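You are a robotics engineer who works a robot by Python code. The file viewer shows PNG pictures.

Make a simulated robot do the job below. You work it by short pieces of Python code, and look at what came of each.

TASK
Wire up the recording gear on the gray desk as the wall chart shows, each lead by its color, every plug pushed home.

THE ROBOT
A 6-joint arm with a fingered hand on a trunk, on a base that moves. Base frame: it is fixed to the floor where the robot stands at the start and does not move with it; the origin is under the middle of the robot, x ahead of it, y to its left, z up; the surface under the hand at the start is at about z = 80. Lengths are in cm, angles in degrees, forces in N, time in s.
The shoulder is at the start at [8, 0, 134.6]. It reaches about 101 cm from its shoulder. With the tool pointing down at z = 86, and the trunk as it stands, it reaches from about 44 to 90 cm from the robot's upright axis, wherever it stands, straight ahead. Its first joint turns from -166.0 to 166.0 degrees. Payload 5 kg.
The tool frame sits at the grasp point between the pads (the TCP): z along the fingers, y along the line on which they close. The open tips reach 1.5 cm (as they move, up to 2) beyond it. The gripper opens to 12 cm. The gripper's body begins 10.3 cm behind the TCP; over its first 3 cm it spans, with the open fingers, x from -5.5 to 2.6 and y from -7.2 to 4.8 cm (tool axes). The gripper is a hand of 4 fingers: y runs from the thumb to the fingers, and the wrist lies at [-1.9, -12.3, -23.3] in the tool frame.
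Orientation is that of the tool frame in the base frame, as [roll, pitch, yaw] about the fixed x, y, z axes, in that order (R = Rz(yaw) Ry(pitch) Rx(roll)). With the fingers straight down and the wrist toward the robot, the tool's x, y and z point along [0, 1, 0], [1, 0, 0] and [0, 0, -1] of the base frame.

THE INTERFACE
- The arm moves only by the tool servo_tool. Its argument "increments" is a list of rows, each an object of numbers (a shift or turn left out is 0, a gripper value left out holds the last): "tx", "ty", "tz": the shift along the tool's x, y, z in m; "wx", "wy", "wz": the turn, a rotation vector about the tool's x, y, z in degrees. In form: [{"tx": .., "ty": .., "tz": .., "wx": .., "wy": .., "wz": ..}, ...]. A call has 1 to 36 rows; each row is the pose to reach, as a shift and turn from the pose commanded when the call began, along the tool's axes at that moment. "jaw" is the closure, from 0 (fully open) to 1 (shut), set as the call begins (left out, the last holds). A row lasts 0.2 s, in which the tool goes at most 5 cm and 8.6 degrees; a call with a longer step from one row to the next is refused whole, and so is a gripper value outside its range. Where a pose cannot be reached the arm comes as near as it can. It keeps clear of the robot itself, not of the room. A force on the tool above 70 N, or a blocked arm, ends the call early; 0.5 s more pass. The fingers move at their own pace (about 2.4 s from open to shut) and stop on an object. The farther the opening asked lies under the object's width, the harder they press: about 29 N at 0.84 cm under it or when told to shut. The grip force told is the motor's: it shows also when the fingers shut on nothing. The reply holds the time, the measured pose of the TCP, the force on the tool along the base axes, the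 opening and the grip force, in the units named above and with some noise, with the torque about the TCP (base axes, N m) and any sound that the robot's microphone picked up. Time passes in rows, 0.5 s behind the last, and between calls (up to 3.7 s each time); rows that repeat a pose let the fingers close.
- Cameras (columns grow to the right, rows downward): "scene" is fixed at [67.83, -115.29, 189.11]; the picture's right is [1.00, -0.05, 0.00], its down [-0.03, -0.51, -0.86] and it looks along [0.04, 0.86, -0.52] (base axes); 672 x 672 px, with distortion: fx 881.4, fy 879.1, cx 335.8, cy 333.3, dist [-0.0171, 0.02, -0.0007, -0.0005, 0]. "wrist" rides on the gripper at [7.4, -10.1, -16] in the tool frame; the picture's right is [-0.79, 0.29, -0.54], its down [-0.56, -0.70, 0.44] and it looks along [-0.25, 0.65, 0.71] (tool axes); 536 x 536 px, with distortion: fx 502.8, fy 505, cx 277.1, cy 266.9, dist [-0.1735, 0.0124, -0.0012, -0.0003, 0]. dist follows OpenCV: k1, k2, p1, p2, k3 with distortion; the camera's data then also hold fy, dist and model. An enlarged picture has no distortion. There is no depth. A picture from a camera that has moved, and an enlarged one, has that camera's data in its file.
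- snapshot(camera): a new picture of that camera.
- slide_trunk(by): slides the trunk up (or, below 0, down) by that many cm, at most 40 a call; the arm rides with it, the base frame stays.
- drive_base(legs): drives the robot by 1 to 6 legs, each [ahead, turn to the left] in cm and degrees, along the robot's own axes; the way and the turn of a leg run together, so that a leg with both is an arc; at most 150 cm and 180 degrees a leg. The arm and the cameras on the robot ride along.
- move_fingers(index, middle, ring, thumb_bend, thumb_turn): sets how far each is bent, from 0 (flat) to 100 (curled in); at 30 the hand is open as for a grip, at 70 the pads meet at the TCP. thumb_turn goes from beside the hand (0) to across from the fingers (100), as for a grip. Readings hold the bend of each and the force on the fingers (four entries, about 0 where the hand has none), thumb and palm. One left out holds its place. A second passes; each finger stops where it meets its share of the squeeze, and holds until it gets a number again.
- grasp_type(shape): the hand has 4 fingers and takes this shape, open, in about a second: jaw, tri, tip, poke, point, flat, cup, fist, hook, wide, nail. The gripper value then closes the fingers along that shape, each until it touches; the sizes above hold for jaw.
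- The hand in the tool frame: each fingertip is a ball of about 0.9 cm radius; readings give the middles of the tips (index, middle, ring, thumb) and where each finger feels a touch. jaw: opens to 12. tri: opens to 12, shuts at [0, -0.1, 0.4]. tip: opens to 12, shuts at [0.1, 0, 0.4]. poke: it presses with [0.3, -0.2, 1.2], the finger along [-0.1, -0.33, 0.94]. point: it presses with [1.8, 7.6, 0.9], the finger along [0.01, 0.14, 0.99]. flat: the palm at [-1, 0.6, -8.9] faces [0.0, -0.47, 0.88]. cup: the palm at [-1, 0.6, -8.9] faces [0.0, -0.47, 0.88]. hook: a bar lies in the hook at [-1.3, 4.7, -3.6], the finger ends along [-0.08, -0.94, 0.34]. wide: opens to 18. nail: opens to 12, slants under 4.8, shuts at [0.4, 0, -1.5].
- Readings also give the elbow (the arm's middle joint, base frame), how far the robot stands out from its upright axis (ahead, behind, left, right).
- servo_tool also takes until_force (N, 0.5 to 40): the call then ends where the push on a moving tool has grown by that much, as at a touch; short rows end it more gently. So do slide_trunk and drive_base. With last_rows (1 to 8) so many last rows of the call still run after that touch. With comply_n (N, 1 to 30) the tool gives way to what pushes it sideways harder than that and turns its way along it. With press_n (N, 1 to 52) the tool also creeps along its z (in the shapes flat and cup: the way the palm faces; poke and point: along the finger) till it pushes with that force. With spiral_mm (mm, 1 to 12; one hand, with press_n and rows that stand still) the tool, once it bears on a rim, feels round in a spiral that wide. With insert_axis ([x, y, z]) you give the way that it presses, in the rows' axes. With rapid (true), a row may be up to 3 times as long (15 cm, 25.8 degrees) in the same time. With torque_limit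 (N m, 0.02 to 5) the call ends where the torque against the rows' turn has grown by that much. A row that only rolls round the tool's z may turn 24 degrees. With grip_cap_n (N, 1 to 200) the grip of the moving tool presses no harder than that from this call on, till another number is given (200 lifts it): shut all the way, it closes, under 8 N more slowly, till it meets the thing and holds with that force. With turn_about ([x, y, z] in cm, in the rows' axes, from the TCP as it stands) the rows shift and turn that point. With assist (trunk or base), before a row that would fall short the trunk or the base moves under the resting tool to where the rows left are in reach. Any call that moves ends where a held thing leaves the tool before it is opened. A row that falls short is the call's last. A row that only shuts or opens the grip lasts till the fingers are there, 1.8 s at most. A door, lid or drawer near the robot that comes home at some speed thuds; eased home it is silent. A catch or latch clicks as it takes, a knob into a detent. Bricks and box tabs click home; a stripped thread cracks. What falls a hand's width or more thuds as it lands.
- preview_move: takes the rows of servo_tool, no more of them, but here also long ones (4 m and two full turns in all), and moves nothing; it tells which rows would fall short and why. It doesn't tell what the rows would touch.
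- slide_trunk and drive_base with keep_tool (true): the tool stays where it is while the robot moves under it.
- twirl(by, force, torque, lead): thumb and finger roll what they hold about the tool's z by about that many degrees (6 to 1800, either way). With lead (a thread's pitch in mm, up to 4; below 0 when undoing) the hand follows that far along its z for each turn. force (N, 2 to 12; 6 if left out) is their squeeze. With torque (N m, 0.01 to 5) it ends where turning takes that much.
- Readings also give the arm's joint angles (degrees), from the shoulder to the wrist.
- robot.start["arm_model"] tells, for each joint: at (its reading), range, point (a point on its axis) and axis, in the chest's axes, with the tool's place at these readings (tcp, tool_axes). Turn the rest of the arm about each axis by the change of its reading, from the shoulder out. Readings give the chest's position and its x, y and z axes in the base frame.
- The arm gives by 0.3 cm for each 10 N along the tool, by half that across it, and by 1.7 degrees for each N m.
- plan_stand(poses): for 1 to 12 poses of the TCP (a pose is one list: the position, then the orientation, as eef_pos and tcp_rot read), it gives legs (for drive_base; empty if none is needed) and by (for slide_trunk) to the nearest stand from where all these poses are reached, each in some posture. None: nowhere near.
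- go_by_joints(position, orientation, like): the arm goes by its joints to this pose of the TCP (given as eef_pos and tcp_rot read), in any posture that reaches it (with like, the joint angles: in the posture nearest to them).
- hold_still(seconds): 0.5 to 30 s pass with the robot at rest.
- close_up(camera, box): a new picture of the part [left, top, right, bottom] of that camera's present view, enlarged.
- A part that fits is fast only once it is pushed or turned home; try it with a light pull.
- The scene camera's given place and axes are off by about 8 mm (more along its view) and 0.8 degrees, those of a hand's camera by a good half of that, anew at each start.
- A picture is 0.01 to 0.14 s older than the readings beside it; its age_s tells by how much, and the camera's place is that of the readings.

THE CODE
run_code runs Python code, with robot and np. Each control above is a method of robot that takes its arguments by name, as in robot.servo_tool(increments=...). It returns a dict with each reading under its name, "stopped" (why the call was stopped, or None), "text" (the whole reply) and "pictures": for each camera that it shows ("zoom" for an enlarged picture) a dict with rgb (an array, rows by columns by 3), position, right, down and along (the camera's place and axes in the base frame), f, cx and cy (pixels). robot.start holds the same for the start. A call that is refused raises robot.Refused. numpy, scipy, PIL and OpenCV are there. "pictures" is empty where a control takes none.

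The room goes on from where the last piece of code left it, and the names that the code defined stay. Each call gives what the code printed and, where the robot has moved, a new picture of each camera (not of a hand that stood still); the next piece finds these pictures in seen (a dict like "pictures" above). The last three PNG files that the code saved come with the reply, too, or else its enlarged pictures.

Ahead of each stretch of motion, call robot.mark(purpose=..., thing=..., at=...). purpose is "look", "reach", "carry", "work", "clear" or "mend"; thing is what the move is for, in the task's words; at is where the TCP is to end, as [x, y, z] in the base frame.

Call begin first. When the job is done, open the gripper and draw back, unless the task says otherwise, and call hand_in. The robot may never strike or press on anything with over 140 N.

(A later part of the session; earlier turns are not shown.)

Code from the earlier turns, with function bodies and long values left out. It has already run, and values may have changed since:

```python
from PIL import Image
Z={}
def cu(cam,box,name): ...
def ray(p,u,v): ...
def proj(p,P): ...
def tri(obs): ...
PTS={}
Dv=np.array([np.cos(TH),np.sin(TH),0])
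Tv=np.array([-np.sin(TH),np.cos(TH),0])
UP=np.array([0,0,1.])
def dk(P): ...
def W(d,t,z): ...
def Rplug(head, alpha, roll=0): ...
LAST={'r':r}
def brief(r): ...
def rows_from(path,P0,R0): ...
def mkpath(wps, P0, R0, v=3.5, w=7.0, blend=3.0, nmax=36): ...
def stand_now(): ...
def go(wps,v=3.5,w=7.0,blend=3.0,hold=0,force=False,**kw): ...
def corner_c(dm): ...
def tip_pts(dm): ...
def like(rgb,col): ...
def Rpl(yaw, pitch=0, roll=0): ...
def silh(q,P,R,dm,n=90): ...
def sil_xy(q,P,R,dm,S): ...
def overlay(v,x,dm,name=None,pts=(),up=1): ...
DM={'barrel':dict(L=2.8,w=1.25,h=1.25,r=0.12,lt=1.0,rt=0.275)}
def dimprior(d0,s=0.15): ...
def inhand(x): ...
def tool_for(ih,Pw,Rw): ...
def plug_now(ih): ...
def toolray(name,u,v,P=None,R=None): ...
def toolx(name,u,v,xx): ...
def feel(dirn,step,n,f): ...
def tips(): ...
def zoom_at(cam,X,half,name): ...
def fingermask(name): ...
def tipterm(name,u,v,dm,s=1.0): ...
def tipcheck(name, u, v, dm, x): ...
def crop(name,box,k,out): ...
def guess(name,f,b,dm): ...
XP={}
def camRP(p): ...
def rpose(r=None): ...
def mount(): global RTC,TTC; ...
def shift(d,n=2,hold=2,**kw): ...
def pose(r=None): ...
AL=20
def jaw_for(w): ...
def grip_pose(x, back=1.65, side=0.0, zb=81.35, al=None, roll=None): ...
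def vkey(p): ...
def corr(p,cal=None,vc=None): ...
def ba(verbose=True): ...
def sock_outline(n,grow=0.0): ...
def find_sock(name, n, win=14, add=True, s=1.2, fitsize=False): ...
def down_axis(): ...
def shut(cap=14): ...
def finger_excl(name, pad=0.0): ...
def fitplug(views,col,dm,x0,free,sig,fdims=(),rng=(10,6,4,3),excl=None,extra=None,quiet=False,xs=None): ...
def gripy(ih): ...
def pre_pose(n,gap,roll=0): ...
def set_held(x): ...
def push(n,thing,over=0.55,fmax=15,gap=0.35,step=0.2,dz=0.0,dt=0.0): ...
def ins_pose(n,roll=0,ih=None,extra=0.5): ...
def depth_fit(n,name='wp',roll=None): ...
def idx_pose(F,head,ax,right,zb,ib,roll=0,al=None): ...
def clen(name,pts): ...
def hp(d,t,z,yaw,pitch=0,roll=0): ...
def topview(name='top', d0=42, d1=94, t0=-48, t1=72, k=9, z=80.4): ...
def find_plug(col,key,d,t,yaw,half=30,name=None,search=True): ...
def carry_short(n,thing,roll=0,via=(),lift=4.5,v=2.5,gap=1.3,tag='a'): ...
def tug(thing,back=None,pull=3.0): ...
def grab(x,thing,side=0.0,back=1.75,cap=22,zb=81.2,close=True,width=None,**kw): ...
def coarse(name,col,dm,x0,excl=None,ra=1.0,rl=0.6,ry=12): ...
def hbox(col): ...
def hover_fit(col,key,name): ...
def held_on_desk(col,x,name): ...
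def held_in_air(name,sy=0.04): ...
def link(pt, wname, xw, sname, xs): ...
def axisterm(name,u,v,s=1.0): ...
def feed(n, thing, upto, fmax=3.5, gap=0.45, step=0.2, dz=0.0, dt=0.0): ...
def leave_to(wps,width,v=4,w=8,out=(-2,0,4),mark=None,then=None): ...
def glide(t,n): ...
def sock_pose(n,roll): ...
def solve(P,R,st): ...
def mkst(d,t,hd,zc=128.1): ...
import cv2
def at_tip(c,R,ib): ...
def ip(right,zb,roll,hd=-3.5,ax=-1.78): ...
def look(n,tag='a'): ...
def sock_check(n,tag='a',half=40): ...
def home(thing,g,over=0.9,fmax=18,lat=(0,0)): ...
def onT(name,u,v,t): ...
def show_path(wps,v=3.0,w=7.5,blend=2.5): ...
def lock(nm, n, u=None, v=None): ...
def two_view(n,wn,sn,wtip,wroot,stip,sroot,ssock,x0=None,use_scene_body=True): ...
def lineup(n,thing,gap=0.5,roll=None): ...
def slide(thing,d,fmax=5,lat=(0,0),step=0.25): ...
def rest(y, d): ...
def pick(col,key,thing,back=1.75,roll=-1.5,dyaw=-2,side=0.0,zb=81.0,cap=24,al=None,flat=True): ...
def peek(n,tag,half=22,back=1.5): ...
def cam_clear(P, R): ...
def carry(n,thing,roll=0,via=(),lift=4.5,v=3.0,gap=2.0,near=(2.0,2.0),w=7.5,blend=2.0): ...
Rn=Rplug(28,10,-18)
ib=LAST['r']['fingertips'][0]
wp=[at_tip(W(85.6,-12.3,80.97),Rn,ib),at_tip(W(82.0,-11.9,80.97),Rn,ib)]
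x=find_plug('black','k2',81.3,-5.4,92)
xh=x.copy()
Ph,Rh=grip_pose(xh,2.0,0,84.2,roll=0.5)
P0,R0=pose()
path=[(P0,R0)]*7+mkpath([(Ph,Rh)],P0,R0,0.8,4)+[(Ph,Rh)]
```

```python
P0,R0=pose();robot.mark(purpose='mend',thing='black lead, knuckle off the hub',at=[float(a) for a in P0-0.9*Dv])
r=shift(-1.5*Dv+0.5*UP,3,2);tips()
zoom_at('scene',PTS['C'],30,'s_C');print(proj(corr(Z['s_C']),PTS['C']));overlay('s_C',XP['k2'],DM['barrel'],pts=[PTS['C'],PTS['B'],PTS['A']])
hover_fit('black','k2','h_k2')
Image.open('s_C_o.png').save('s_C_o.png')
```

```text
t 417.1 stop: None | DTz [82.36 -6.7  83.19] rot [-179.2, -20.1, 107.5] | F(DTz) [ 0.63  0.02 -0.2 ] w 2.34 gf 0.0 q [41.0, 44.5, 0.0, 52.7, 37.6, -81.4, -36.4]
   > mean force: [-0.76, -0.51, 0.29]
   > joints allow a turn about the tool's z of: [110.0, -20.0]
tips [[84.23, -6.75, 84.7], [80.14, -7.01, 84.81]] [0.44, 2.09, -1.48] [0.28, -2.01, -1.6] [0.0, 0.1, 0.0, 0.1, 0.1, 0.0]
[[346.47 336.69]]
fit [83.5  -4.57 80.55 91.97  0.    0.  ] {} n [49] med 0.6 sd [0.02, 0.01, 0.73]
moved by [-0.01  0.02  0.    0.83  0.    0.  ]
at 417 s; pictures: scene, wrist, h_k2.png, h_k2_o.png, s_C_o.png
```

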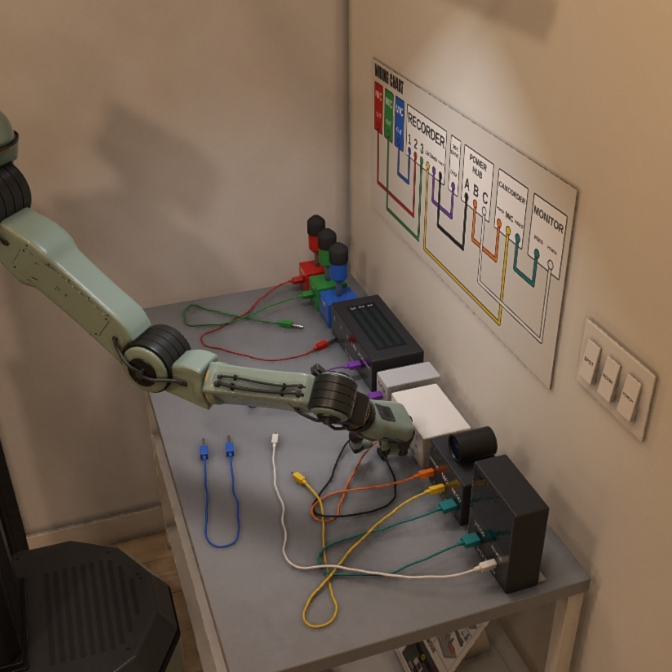

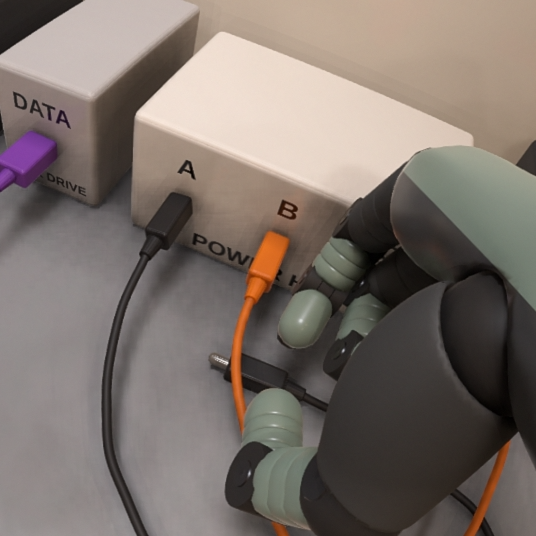

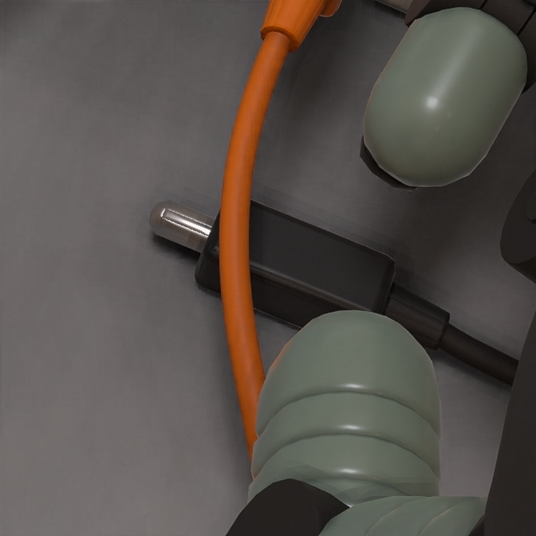

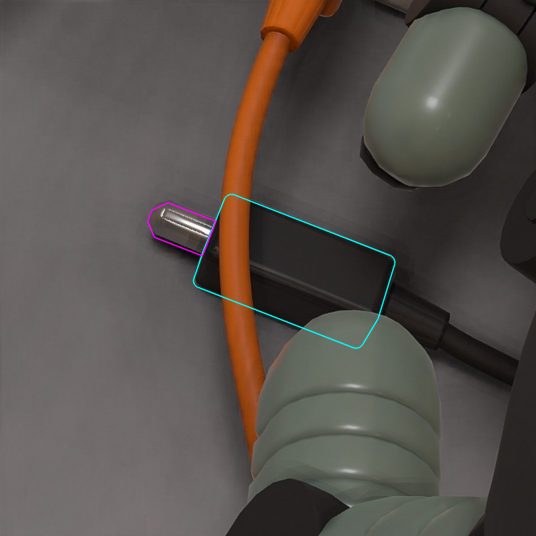

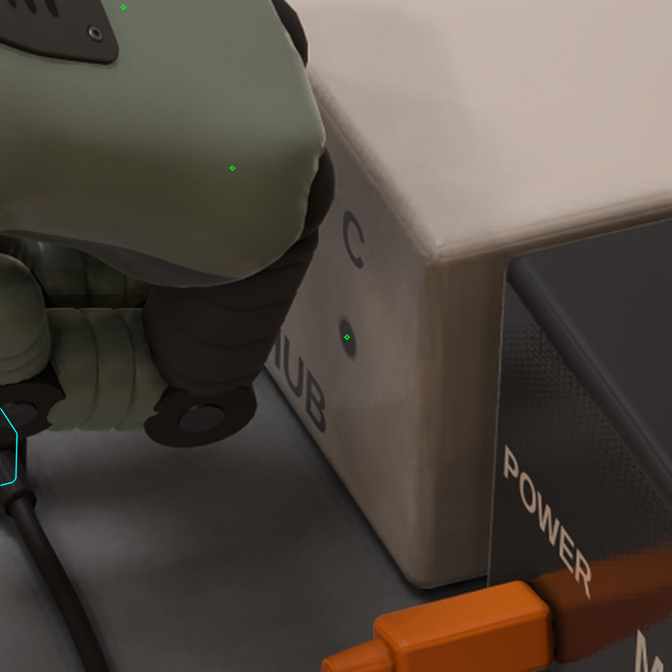

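```python
P0,R0=pose();robot.mark(purpose='reach',thing='black lead',at=[float(a) for a in P0-0.7*Dv])
r=shift(-0.7*Dv+0.2*UP-0.3*Tv,2,3,jaw=jaw_for(5.2),until_force=4);tips();print(LAST['r']['fingertips'],LAST['r']['bend'])
zoom_at('scene',W(84,-7,84),36,'s_n')
```

```text
t 418.4 stop: None | DTz [81.39 -6.97 83.44] rot [-179.2, -20.1, 107.5] | F(DTz) [-0.52 -0.68 -0.5 ] w 5.16 gf 0.1 q [41.6, 43.8, 0.0, 54.5, 37.6, -82.6, -36.2]
   > mean force: [-0.24, 0.11, -0.11]
   > joints allow a turn about the tool's z of: [120.0, -20.0]
tips [[84.95, -7.21, 84.59], [77.83, -7.33, 84.68]] [0.19, 3.5, -1.23] [0.19, -3.62, -1.22] [0.1, 0.0, 0.0, 0.0, 0.0, 0.0]
[[0.19, 3.5, -1.23], [-1.15, -0.35, -5.52], [-3.3, -0.84, -6.62], [0.19, -3.62, -1.22]] [60.0, 93.0, 95.0, 41.0, 100.0]
at 418 s; pictures: scene, wrist, s_n.png
```

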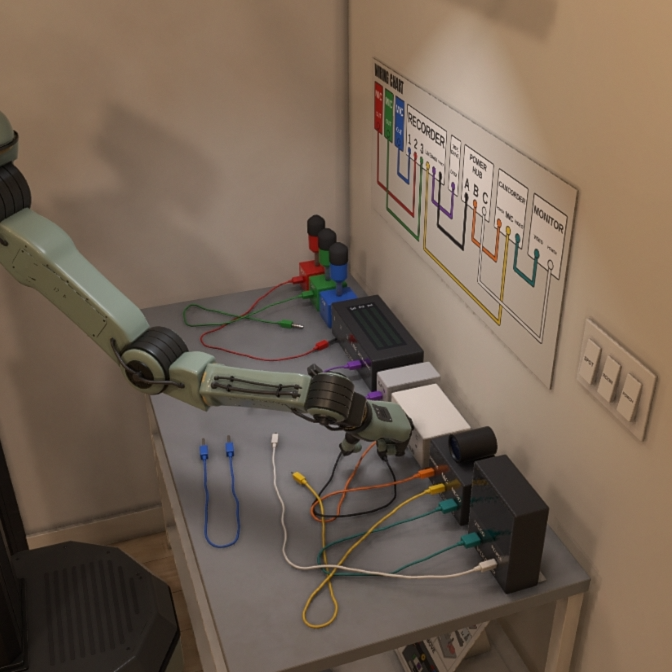

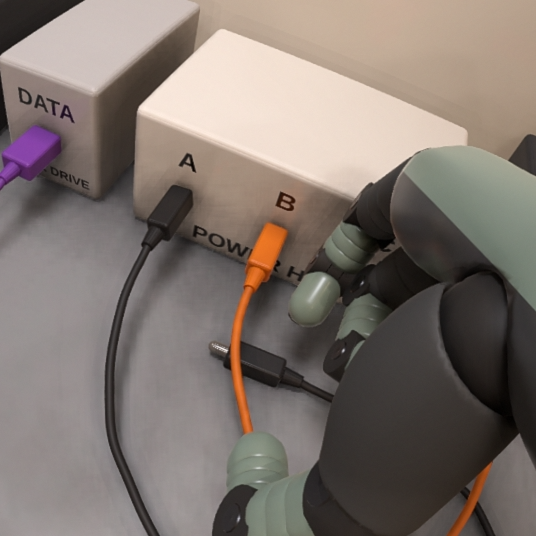

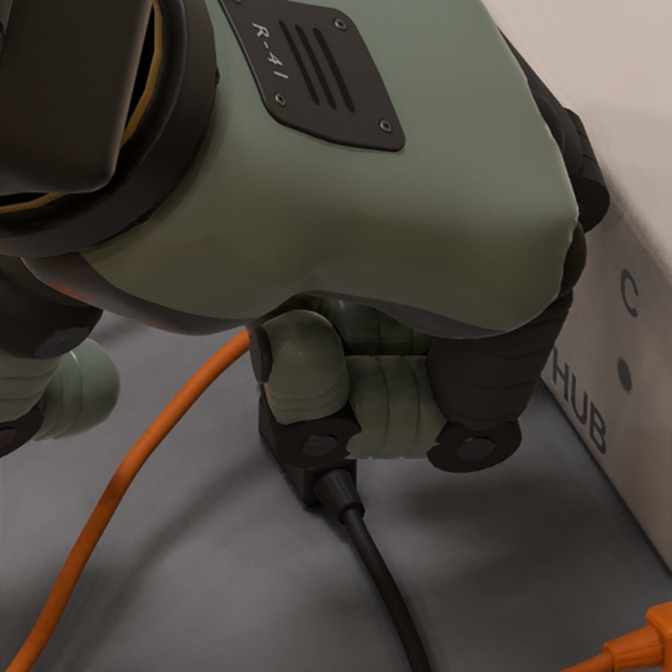

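```python
P,R=pose();q=corr(Z['s_n'])
def on_toolx(u,v,xx):
    o,r=ray(q,u,v);o2=R.T@(o-P);r2=R.T@r;s=(xx-o2[0])/r2[0];return (o2+s*r2).round(2),dk(o+s*r)
for xx in(-0.8,-0.4,0.2):print(xx,on_toolx(609,193,xx),on_toolx(590,228,xx))
print('ring pip',on_toolx(480,445,-4.5),on_toolx(520,432,-4.5),'ring dip',on_toolx(322,443,-4.4))
cu('wrist',[270,150,430,310],'w_n')
qw=corr(Z['w_n']);im=np.ascontiguousarray(Z['w_n']['rgb'].copy())
for y in np.arange(3,8.1,1):
    for z in np.arange(-6,0.1,1):
        u,v=proj(qw,P+R@np.array([1.3,y,z]))[0];cv2.circle(im,(int(u),int(v)),2,(255,255,0),-1);cv2.putText(im,'%d,%d'%(y,z),(int(u)+3,int(v)),0,0.33,(0,255,255),1)
Image.fromarray(im).save('w_n_g.png')
```

```text
-0.8 (array([-0.8 ,  7.2 , -5.58]), array([88.74, -9.57, 88.29])) (array([-0.8 ,  7.02, -4.37]), array([88.54, -9.16, 87.16]))
-0.4 (array([-0.4 ,  7.5 , -4.88]), array([89.02, -8.95, 87.77])) (array([-0.4 ,  7.33, -3.67]), array([88.83, -8.54, 86.63]))
0.2 (array([ 0.2 ,  7.96, -3.84]), array([89.46, -8.02, 86.99])) (array([ 0.2 ,  7.79, -2.61]), array([89.26, -7.61, 85.84]))
ring pip (array([-4.5 ,  3.3 , -3.36]), array([ 84.84, -12.35,  84.99])) (array([-4.5 ,  4.15, -3.51]), array([ 85.69, -12.39,  85.11])) ring dip (array([-4.4 , -0.34, -4.77]), array([ 81.23, -12.8 ,  86.39]))
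at 418 s; pictures: w_n.png, w_n_g.png
```

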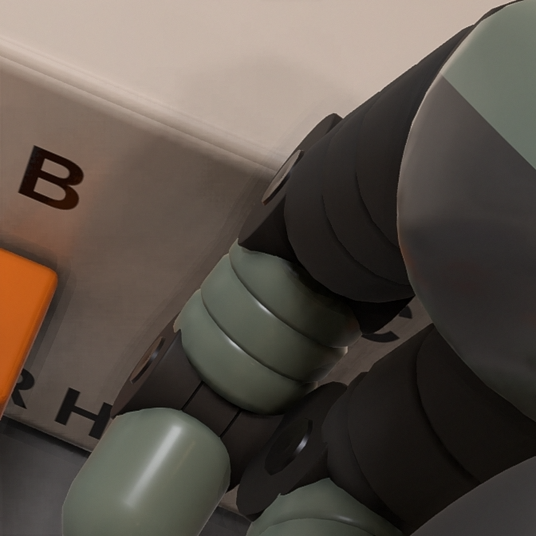

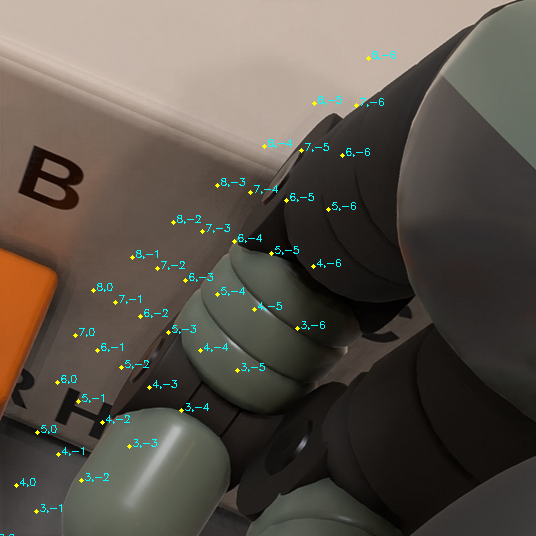

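```python
ib=LAST['r']['fingertips'][0];Rn=Rplug(91,AL,-3.5)
wp=[at_tip(W(85.15,-6.9,83.6),Rn,ib),at_tip(W(85.25,-6.9,81.5),Rn,ib)]
robot.mark(purpose='mend',thing='black lead, away from the hub',at=[float(a) for a in wp[-1][0]-3*Dv])
r=go(wp,v=0.6,w=3,blend=0.3,until_force=3);tips()
if r['stopped'] is None:
    r=go([at_tip(W(82.1,-7.1,81.45),Rn,ib)],v=0.6,w=3,until_force=5);tips()
zoom_at('scene',W(81,-7,81.5),36,'s_n');cu('wrist',[150,270,380,500],'w_n')
```

```text
t 420.4 stop: None | DTz [81.91 -6.66 80.02] rot [176.3, -20.0, 109.1] | F(DTz) [ 0.33 -0.62  1.2 ] w 5.16 gf 0.0 q [42.1, 41.8, 0.0, 51.1, 41.6, -76.2, -42.0]
   > touch: [-, -, -, [-0.3, -2.98, -0.24]]
   > joints allow a turn about the tool's z of: [120.0, -20.0]
tips [[85.27, -6.91, 81.4], [78.16, -7.04, 80.95]] [0.19, 3.5, -1.23] [0.19, -3.62, -1.22] [0.0, 0.0, 0.0, 0.1, 1.4, 0.0]
touch [None, None, None, [78.87, -7.15, 79.91]]
t 422.3 stop: None | DTz [78.8  -6.83 80.11] rot [176.3, -19.9, 109.1] | F(DTz) [-0.73  0.01  0.  ] w 5.16 gf 0.0 q [44.2, 37.2, 0.0, 59.6, 41.6, -80.4, -40.9]
   > touch: [-, -, -, [-0.4, -3.08, -0.24]]
   > joints allow a turn about the tool's z of: [130.0, -30.0]
tips [[82.12, -6.97, 81.47], [75.01, -7.1, 81.03]] [0.19, 3.5, -1.23] [0.19, -3.62, -1.22] [0.0, 0.0, 0.1, 0.1, 0.3, 0.0]
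touch [None, None, None, [75.62, -7.3, 79.94]]
at 422 s; pictures: scene, wrist, s_n.png, w_n.png
```

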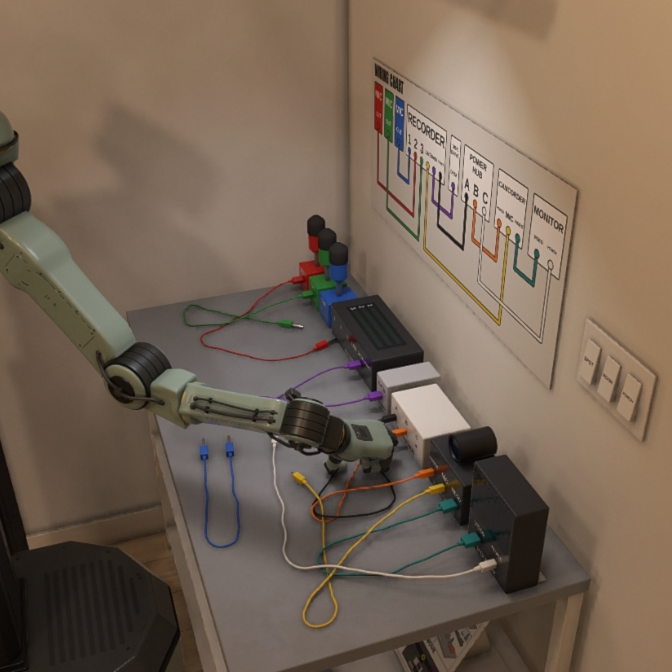

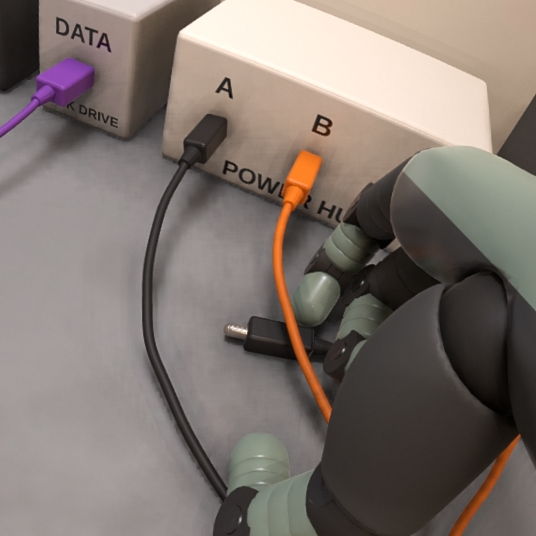

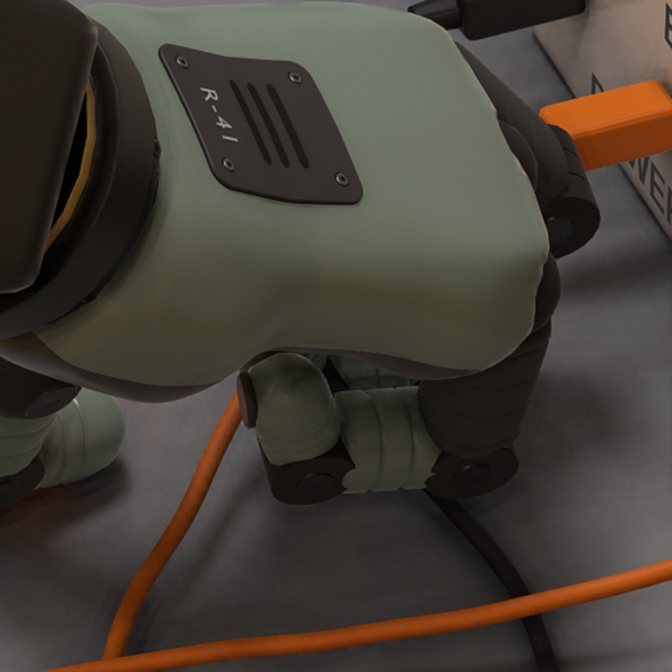

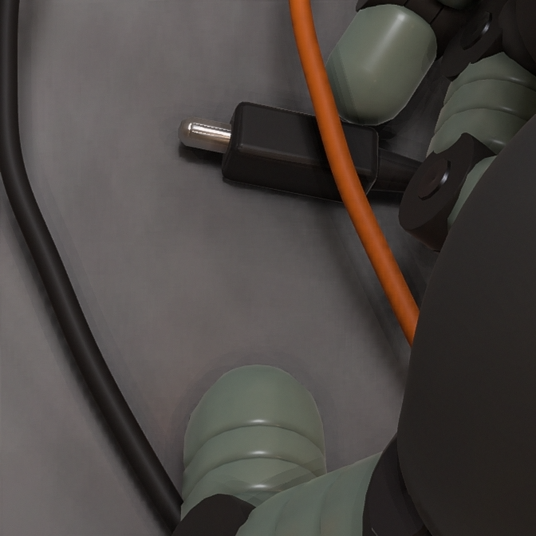

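```python
P0,R0=pose();Rn=Rplug(93,AL,0.5)
robot.mark(purpose='reach',thing='black lead',at=[float(a) for a in P0+1.5*Dv+3.2*UP])
r=go([(P0+1.0*Dv+0.3*UP,R0),(P0+1.6*Dv+3.2*UP,Rn)],v=0.8,w=3,blend=0.4,hold=1,until_force=4);tips()
dm=DM['barrel'];cu('wrist',[150,270,380,500],'w_n');zoom_at('scene',W(81,-7,81.5),36,'s_n')
x=coarse('w_n','black',dm,np.array([81.3,-4.5,80.55,98,0,0]),ra=1.0,rl=1.6);x,_=fitplug(['w_n'],'black',dm,x,[0,1,3],[.5,.5,6],rng=(10,6,3));overlay('w_n',x,dm);XP['k2']=x
```

```text
t 424.5 stop: None | DTz [80.4  -6.91 83.24] rot [-179.6, -20.0, 109.0] | F(DTz) [-0.13  0.25  0.1 ] w 5.16 gf 0.0 q [42.3, 42.3, 0.0, 56.8, 38.3, -84.2, -37.6]
   > joints allow a turn about the tool's z of: [120.0, -20.0]
tips [[83.77, -6.97, 84.38], [76.61, -7.27, 84.44]] [0.19, 3.5, -1.23] [0.19, -3.67, -1.24] [0.1, 0.0, 0.0, 0.0, 0.0, 0.0]
fit [ 80.18  -5.03  80.55 106.31   0.     0.  ] {} n [65] med 0.3 sd [0.02, 0.01, 0.58]
at 425 s; pictures: scene, wrist, w_n.png, s_n.png, w_n_o.png
```

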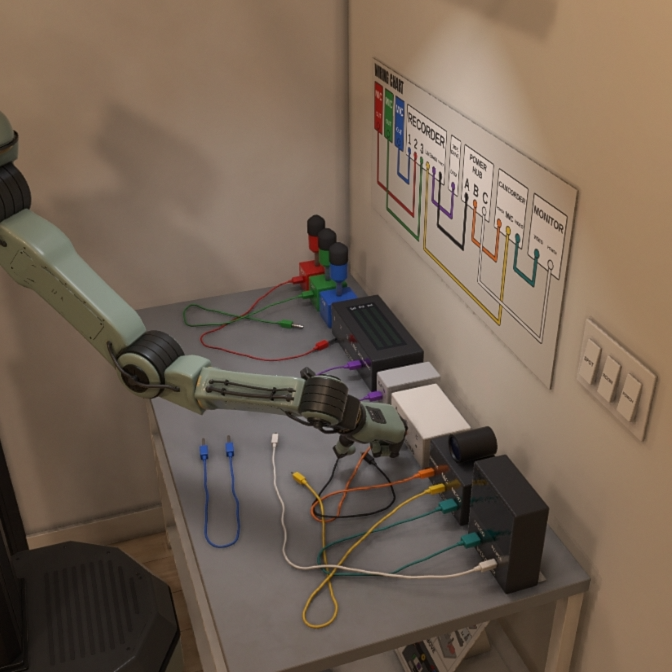

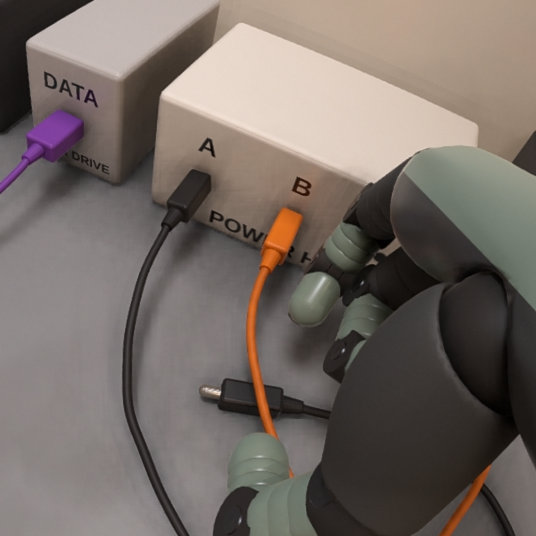

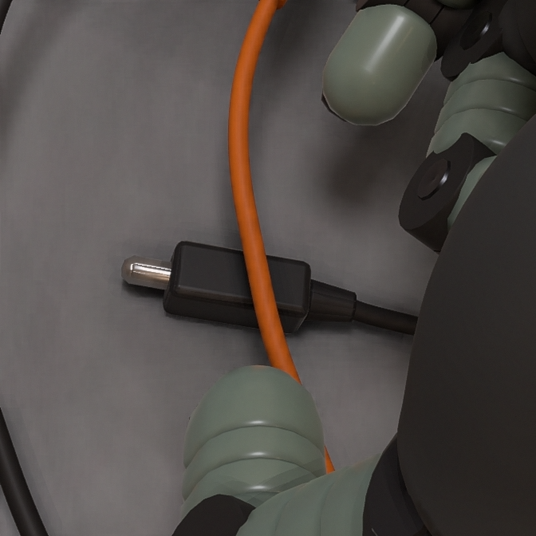

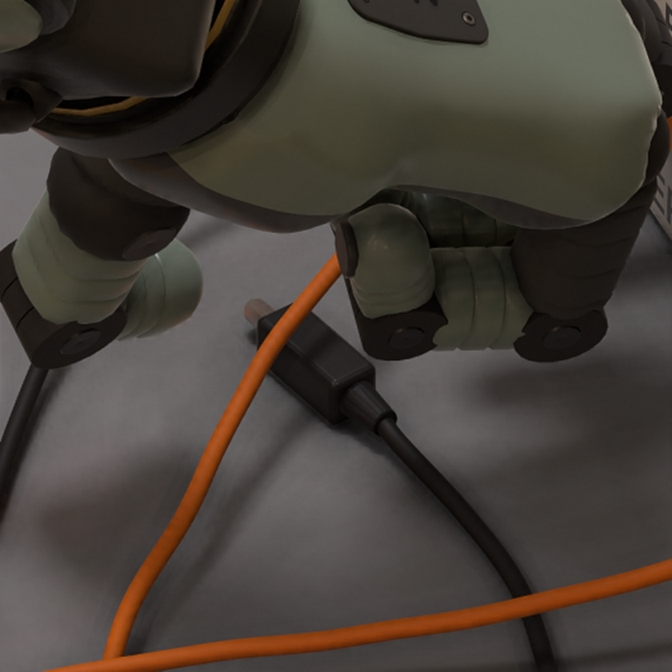

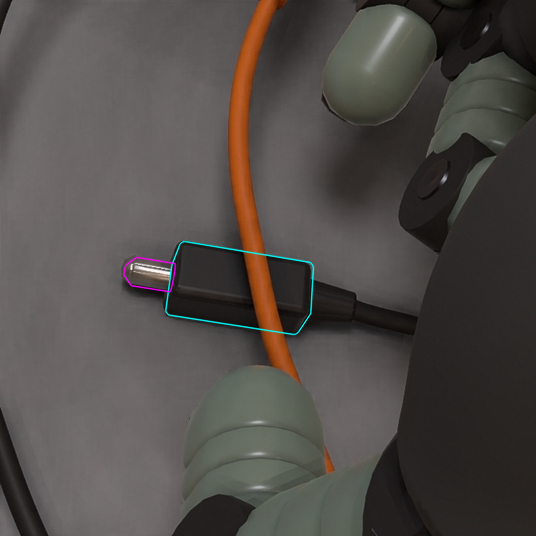

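```python
from scipy.interpolate import interp1d
sp=np.array([(335,265),(310,293),(283,330),(262,362),(235,415),(205,475),(185,515),(150,570),(125,615),(115,650)],float)
t=np.linspace(0,1,len(sp));f=interp1d(t,sp,axis=0,kind='quadratic');S=f(np.linspace(0,1,300))
qs,qw=corr(Z['s_n']),corr(Z['w_n']);x=XP['k2'];Rk=Rpl(x[3]);F=W(*x[:3])
for uv in[(240,180),(248,225),(256,265),(266,310),(280,355),(292,382),(330,468)]:
    best=min(((tri([(qw,*uv),(qs,*s)])) for s in S[::2]),key=lambda a:a[1][0]+a[1][1]);X=best[0];print(uv,dk(X),best[1],'plug frame',(Rk.T@(X-F)).round(2))
```

```text
(240, 180) [81.54 -5.5  82.37] [0.18, 0.18] plug frame [-0.84 -1.17  1.82]
(248, 225) [80.92 -5.98 82.39] [0.0, 0.0] plug frame [-1.11 -0.45  1.84]
(256, 265) [80.32 -6.41 82.25] [0.01, 0.01] plug frame [-1.36  0.25  1.7 ]
(266, 310) [79.68 -6.91 82.05] [0.01, 0.01] plug frame [-1.66  1.01  1.5 ]
(280, 355) [79.06 -7.46 81.9 ] [0.0, 0.0] plug frame [-2.01  1.76  1.35]
(292, 382) [78.72 -7.84 81.86] [0.01, 0.01] plug frame [-2.28  2.19  1.31]
(330, 468) [77.69 -9.   81.6 ] [0.0, 0.0] plug frame [-3.11  3.51  1.05]
at 425 s; pictures: none, as the robot has not moved
```

```python
x=XP['k2'];xh=x.copy();xh[3]=x[3]-1
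def gp(back,zb):
    c=W(*x[:3])+Rpl(x[3])@[-back,0,0];y=xh.copy();y[:3]=dk(c);return grip_pose(y,0,0,zb,roll=-1.0)
for b,z in[(5.3,84.3),(5.3,81.2)]:
    P,R=gp(b,z);print([dk(P+R@np.array(p)).round(1) for p in[(0.3,6.4,-4),(-4.5,4.3,-3.4),(-4.5,5.0,-8),(-1.3,4.8,-3.4)]])
robot.mark(purpose='reach',thing='black lead',at=[float(a) for a in gp(1.95,81.1)[0]])
r=go([gp(5.3,84.3),gp(5.3,81.25)],v=0.7,w=3,blend=0.6,jaw=jaw_for(2.1),until_force=3);tips()
cu('wrist',[100,250,380,530],'w_n')
```

```text
[array([88.1, -9.2, 86.7]), array([ 87.3, -13.9,  84.4]), array([ 88.3, -15.3,  88.8]), array([ 86.9, -10.9,  85.5])]
[array([88.1, -9.2, 83.6]), array([ 87.3, -13.9,  81.3]), array([ 88.3, -15.3,  85.7]), array([ 86.9, -10.9,  82.4])]
[80.33 -7.03 83.16] [ 42.  43.  56.  39. -84. -38.] 0.01 elbow [ 44.   6. 103.] wrist [ 69. -17. 104.]
[80.54 -7.46 83.09] [ 43.  45.  52.  39. -84. -41.] 0.0 elbow [ 44.   5. 104.] wrist [ 69. -18. 104.]
[80.82 -8.03 83.  ] [ 43.  48.  46.  40. -83. -45.] 0.0 elbow [ 45.   4. 106.] wrist [ 70. -19. 104.]
[81.1  -8.6  82.91] [ 43.  51.  40.  41. -82. -50.] 0.0 elbow [ 46.   3. 108.] wrist [ 71. -20. 104.]
[81.37 -9.16 82.82] [ 43.  55.  31.  42. -80. -55.] 0.02 elbow [ 47.   2. 110.] wrist [ 71. -21. 104.]
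[81.6  -9.64 82.64] [ 44.  64.  12.  44. -75. -64.] 0.11 elbow [ 49.   0. 116.] wrist [ 72. -22. 104.]
[81.71 -9.86 82.21] [ 44.  66.   6.  44. -72. -67.] 0.53 elbow [ 48.   1. 114.] wrist [ 72. -22. 103.]
[81.71 -9.87 81.59] [ 44.  66.   4.  44. -71. -68.] 0.83 elbow [ 48.   1. 113.] wrist [ 71. -22. 103.]
[81.71 -9.87 80.95] [ 44.  66.   4.  44. -71. -68.] 1.01 elbow [ 48.   1. 113.] wrist [ 71. -22. 102.]
[81.71 -9.87 80.32] [ 44.  66.   4.  44. -70. -69.] 1.19 elbow [ 48.   1. 113.] wrist [ 71. -22. 102.]
[81.71 -9.87 79.83] [ 44.  65.   4.  44. -70. -69.] 1.34 elbow [ 48.   1. 112.] wrist [ 71. -21. 101.]
[81.71 -9.87 79.65] [ 44.  65.   4.  44. -70. -69.] 1.39 elbow [ 48.   1. 112.] wrist [ 71. -21. 101.]
Traceback (most recent call last):
  File "code175", line 8, in <module>
    r=go([gp(5.3,84.3),gp(5.3,81.25)],v=0.7,w=3,blend=0.6,jaw=jaw_for(2.1),until_force=3);tips()
  File "code13", line 48, in go
    check(path,show=True);raise RuntimeError('path not reachable %.2f'%worst)
                          ^^^^^^^^^^^^^^^^^^^^^^^^^^^^^^^^^^^^^^^^^^^^^^^^^^^
RuntimeError: path not reachable 1.39
at 425 s; pictures: none, as the robot has not moved
```

```python
st=stand_now();print(st)
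need={'k2':gp(5.3,81.25),'POW':sock_pose('POW',12),'C':sock_pose('C',8),'LINE':sock_pose('LINE',-16),'R3':sock_pose('R3',-16),'R1':sock_pose('R1',-16),'MB':sock_pose('MB',0)}
for k,xx in {'y2':(65,-6,110),'w1':(65.7,7,70),'g1':(81,45.5,-25),'r2':(86.3,36,25),'b1':(51.2,7.2,80),'b2':(56.2,6.4,80)}.items():
    need[k]=grip_pose(np.array([xx[0],xx[1],80.55,xx[2],0,0]),1.75,0,83,roll=0)
for dz in(0,-4,-7):
    s=(st[0],st[1],st[2],st[3]+dz);print('dz',dz)
    for k,(P,R) in need.items():
        q,e,ps=solve(P,R,s);print('  ',k,q.round(0),round(e,1),'elbow',dk(ps[2]).round(0),'wr',dk(ps[4]).round(0))
```

```text
(5.19, 29.77, np.float64(16.020946580080047), 130.43)
dz 0
   k2 [ 44.  65.   4.  45. -69. -69.] 1.4 elbow [ 48.   1. 113.] wr [ 71. -21. 101.]
   POW [  2.  30.  80. -25. -92.  91.] 0.0 elbow [46. 26. 97.] wr [ 79.  25. 106.]
   C [ 25.  40.  62. -20. -74.  73.] 0.0 elbow [ 48.  14. 102.] wr [ 79.  -0. 105.]
   LINE [-16.  32.  66. -56. -91. 104.] 0.0 elbow [46. 33. 98.] wr [79. 42. 99.]
   R3 [-20.  34.  62. -56. -94. 107.] 0.0 elbow [46. 35. 99.] wr [79. 47. 99.]
   R1 [-27.  41.  50. -56. -97. 116.] 0.0 elbow [ 48.  40. 102.] wr [79. 55. 99.]
   MB [-30.  44.  51. -42. -97. 121.] 0.0 elbow [ 49.  42. 104.] wr [ 79.  59. 103.]
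   y2 [  52.   33.   70.   43. -105.  -56.] 0.0 elbow [37.  6. 99.] wr [ 57. -21. 103.]
   w1 [ 42.   5. 113.  29. -87.  -9.] 0.0 elbow [27. 22. 90.] wr [ 50.   1. 103.]
   g1 [ -33.   42.   54.  -38. -115.  143.] 0.6 elbow [ 47.  43. 103.] wr [ 76.  61. 103.]
   r2 [-18.  22.  90. -34. -87.  84.] 0.0 elbow [39. 32. 94.] wr [ 71.  42. 103.]
   b1 [  61.   -4.  123.   41. -103.  -29.] 0.0 elbow [22. 26. 90.] wr [ 37.  -2. 103.]
   b2 [ 54.   1. 118.  39. -99. -25.] 0.0 elbow [24. 23. 90.] wr [ 42.  -3. 103.]
dz -4
   k2 [ 44.  65.  12.  44. -76. -64.] 0.1 elbow [ 49.  -0. 112.] wr [ 72. -23. 101.]
   POW [  2.  32.  84. -25. -97.  89.] 0.0 elbow [46. 26. 94.] wr [ 79.  25. 106.]
   C [ 25.  41.  67. -19. -79.  71.] 0.0 elbow [48. 14. 98.] wr [ 79.  -0. 105.]
   LINE [-16.  33.  72. -56. -95.  99.] 0.0 elbow [46. 33. 94.] wr [79. 42. 99.]
   R3 [-20.  35.  68. -57. -97. 102.] 0.0 elbow [47. 36. 95.] wr [79. 47. 99.]
   R1 [ -27.   41.   57.  -57. -101.  111.] 0.0 elbow [48. 40. 98.] wr [79. 55. 99.]
   MB [ -30.   45.   57.  -42. -102.  117.] 0.0 elbow [ 49.  42. 100.] wr [ 79.  59. 103.]
   y2 [  52.   35.   75.   44. -109.  -51.] 0.0 elbow [37.  6. 95.] wr [ 57. -21. 103.]
   w1 [ 42.   7. 118.  29. -93.  -6.] 0.0 elbow [28. 21. 87.] wr [ 50.   1. 103.]
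   g1 [ -33.   43.   60.  -40. -115.  138.] 3.5 elbow [47. 43. 99.] wr [ 76.  61. 103.]
   r2 [-18.  23.  94. -34. -92.  80.] 0.0 elbow [40. 33. 91.] wr [ 71.  42. 103.]
   b1 [  61.   -1.  128.   42. -108.  -24.] 0.0 elbow [23. 24. 86.] wr [ 37.  -2. 103.]
   b2 [  54.    3.  122.   40. -104.  -21.] 0.0 elbow [25. 22. 86.] wr [ 42.  -3. 103.]
dz -7
   k2 [ 44.  59.  29.  42. -84. -56.] 0.0 elbow [ 48.   1. 106.] wr [ 72. -23. 101.]
   POW [   2.   34.   86.  -25. -100.   87.] 0.0 elbow [47. 26. 92.] wr [ 79.  25. 106.]
   C [ 25.  42.  70. -19. -83.  70.] 0.0 elbow [49. 14. 96.] wr [ 79.  -0. 105.]
   LINE [-16.  34.  76. -57. -97.  95.] 0.0 elbow [46. 34. 92.] wr [79. 42. 99.]
   R3 [ -20.   36.   72.  -58. -100.   98.] 0.0 elbow [47. 36. 93.] wr [79. 47. 99.]
   R1 [ -27.   41.   61.  -58. -103.  106.] 0.0 elbow [48. 40. 96.] wr [79. 55. 99.]
   MB [ -30.   45.   61.  -43. -105.  114.] 0.0 elbow [49. 42. 98.] wr [ 79.  59. 103.]
   y2 [  52.   36.   78.   45. -112.  -48.] 0.0 elbow [38.  5. 93.] wr [ 57. -21. 103.]
   w1 [ 42.   9. 120.  29. -98.  -3.] 0.0 elbow [29. 20. 84.] wr [ 50.   1. 103.]
   g1 [ -33.   43.   64.  -42. -115.  135.] 5.6 elbow [47. 43. 97.] wr [ 76.  62. 103.]
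   r2 [-18.  25.  97. -34. -95.  78.] 0.0 elbow [41. 33. 88.] wr [ 71.  42. 103.]
   b1 [  61.    1.  131.   44. -112.  -20.] 0.0 elbow [24. 23. 83.] wr [ 37.  -2. 103.]
   b2 [  54.    6.  125.   41. -108.  -17.] 0.0 elbow [26. 21. 83.] wr [ 42.  -3. 103.]
at 425 s; pictures: none, as the robot has not moved
```

```python
robot.mark(purpose='reach',thing='black lead',at=[float(a) for a in gp(1.95,81.1)[0]])
r=brief(robot.slide_trunk(by=-7,keep_tool=True))
r=go([gp(5.3,84.3),gp(5.3,81.25)],v=0.7,w=3,blend=0.6,jaw=jaw_for(2.1),until_force=3);tips()
cu('wrist',[100,250,380,530],'w_n');overlay('w_n',XP['k2'],DM['barrel'])
```

```text
t 426.1 stop: None | DTz [80.41 -6.95 83.28] rot [-179.6, -20.0, 109.0] | F(DTz) [-0.41  0.02  0.  ] w 5.16 gf 0.0 q [42.3, 44.1, 0.0, 65.0, 38.1, -92.1, -31.5]
t 429.2 stop: None | DTz [81.72 -9.78 79.49] rot [178.8, -20.3, 122.9] | F(DTz) [ 1.01  0.22 -0.1 ] w 2.08 gf 0.1 q [43.7, 60.3, 0.0, 25.6, 42.7, -83.1, -57.8]
   > joints allow a turn about the tool's z of: [120.0, 0.0]
tips [[83.5, -9.35, 81.03], [79.59, -10.55, 81.01]] [0.44, 2.0, -1.49] [0.36, -2.09, -1.59] [0.0, 0.1, 0.1, 0.0, 0.1, 0.0]
at 429 s; pictures: scene, wrist, w_n.png, w_n_o.png
```

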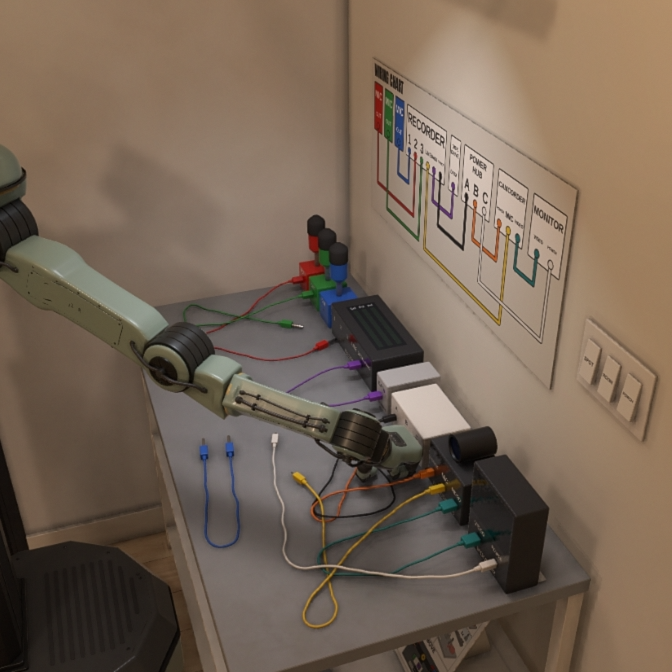

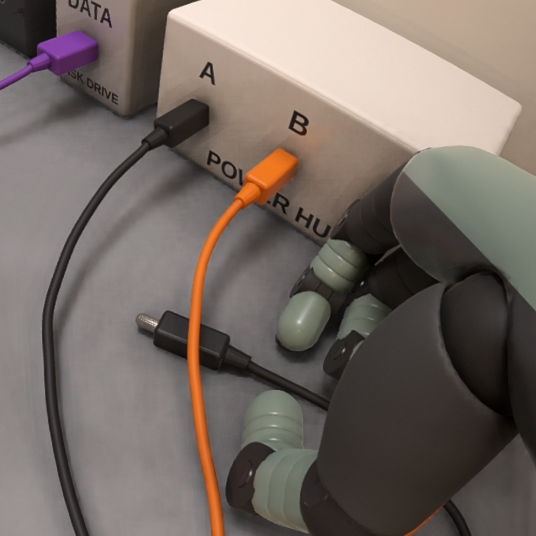

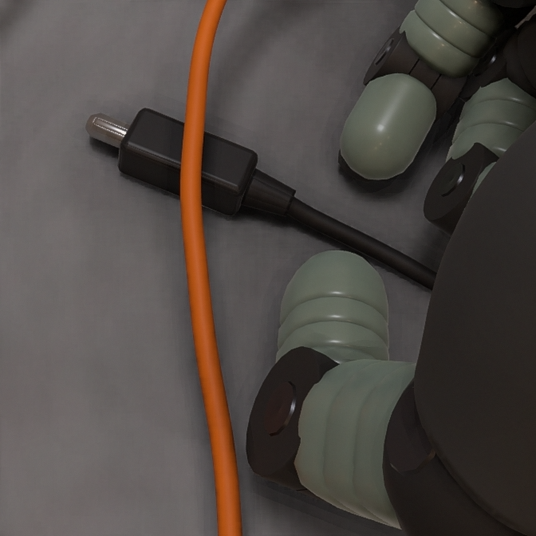

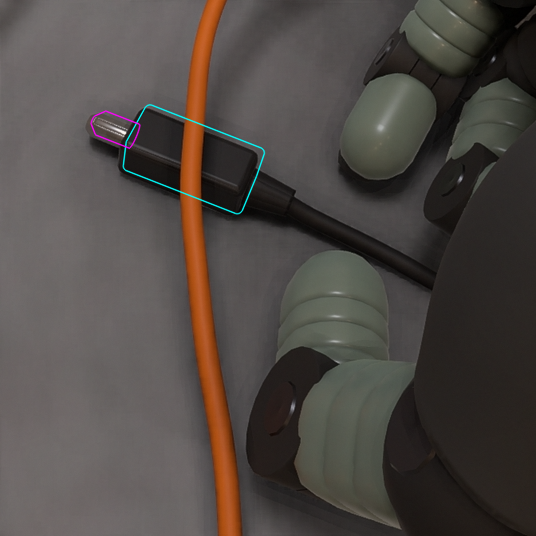

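```python
dm=DM['barrel'];x,_=fitplug(['w_n'],'black',dm,XP['k2'],[0,1,3],[.5,.5,6],rng=(10,6,3));XP['k2']=x
xh=x.copy();xh[3]=x[3]-1.5
r=go([gp(1.95,81.12)],v=0.6,w=3,until_force=4);tips()
cu('wrist',[170,270,380,480],'w_n');overlay('w_n',XP['k2'],DM['barrel'])
```

```text
fit [ 80.06  -4.99  80.55 105.84   0.     0.  ] {} n [71] med 0.33 sd [0.01, 0.01, 0.58]
t 431.2 stop: None | DTz [80.88 -6.68 79.6 ] rot [179.1, -19.5, 121.7] | F(DTz) [-0.37 -0.2  -0.3 ] w 2.09 gf 0.1 q [42.1, 49.4, 0.0, 48.2, 41.4, -89.7, -48.3]
   > joints allow a turn about the tool's z of: [130.0, -10.0]
tips [[82.72, -6.27, 81.26], [78.79, -7.4, 81.26]] [0.44, 2.0, -1.49] [0.36, -2.09, -1.59] [0.1, 0.0, 0.0, 0.0, 0.0, 0.0]
at 431 s; pictures: scene, wrist, w_n.png, w_n_o.png
```

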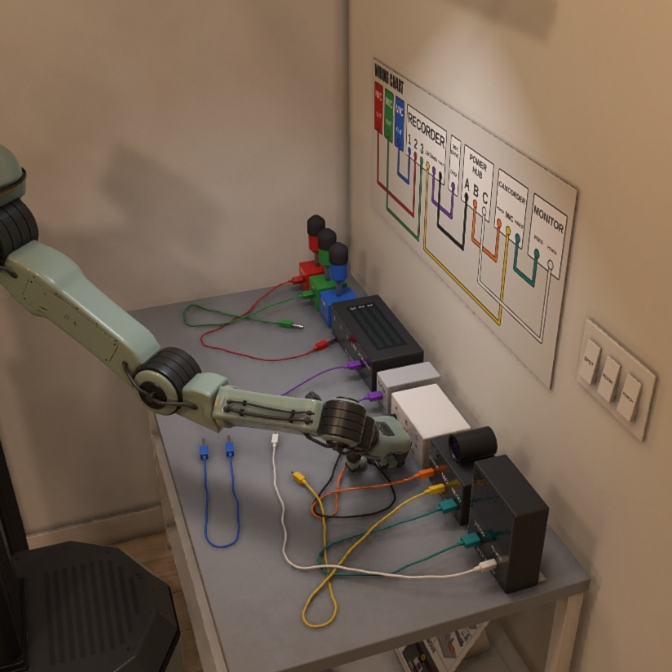

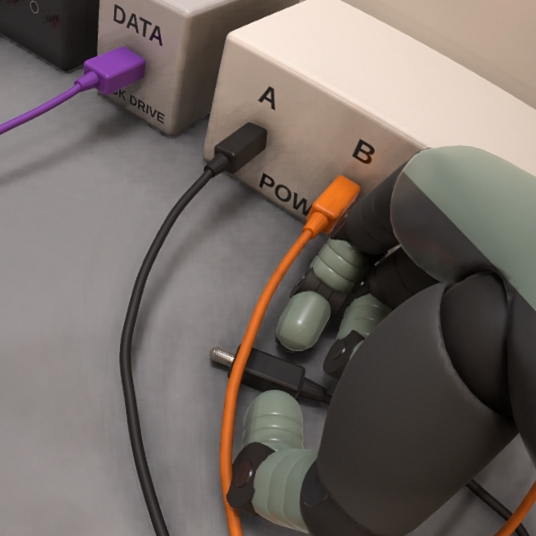

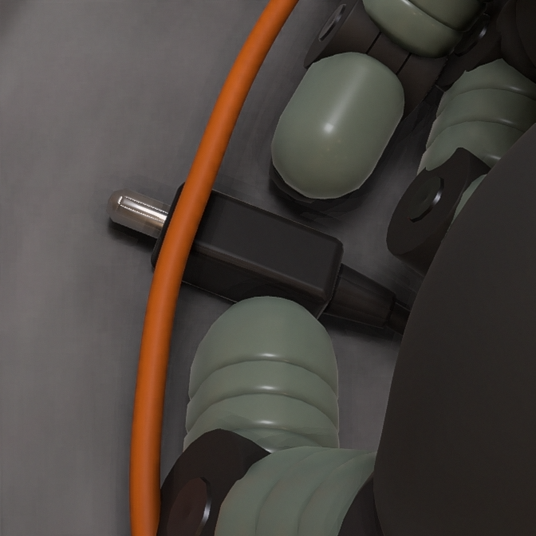

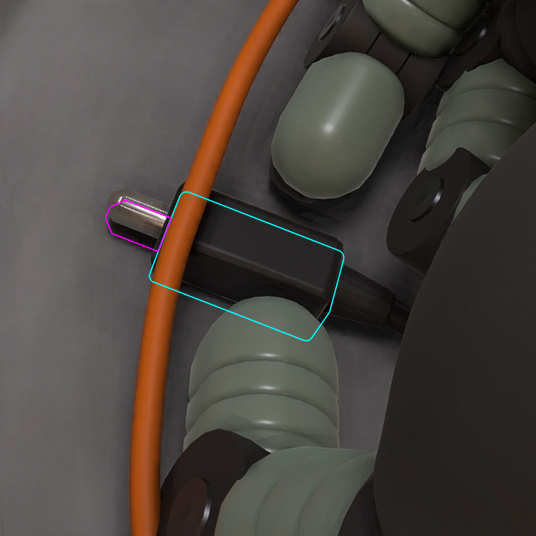

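```python
shut(23)
x=XP['k2'].copy();x[0]+=0.1;x[3]+=2
xg=held_on_desk('black',x,'hd_k2')
```

```text
t 433.6 stop: None | DTz [80.86 -6.65 79.72] rot [179.0, -19.6, 121.6] | F(DTz) [-0.34  0.94  3.3 ] w 0.51 gf 22.7 q [42.2, 49.4, 0.0, 48.1, 41.4, -89.7, -48.0]
   > mean force: [-0.45, 0.43, 3.23]
   > touch: [[0.07, 0.4, -0.98], -, -, [-0.03, -0.71, -1.04]]
   > joints allow a turn about the tool's z of: [130.0, -10.0]
tips [[81.79, -6.38, 81.23], [79.44, -7.49, 81.33]] [0.5, 1.09, -1.43] [0.08, -1.46, -1.72] [23.4, 0.0, 0.0, 0.0, 23.4, 0.1]
touch [[81.19, -6.79, 80.66], None, None, [80.14, -7.18, 80.66]]
fit [ 79.94  -5.03  80.54 112.81  -0.15  -0.2 ] {'L': 2.72, 'w': 1.147, 'h': 1.147} n [34] med 0.35 sd [0.02, 0.01, 0.02, 0.99, 0.68, 1.74, 0.01, 0.02, 0.02]
in hand [ 1.93 -0.38 -0.21] touch [[0.07, 0.4, -0.98], None, None, [-0.03, -0.71, -1.04]]
at 434 s; pictures: scene, wrist, hd_k2.png, hd_k2_o.png
```

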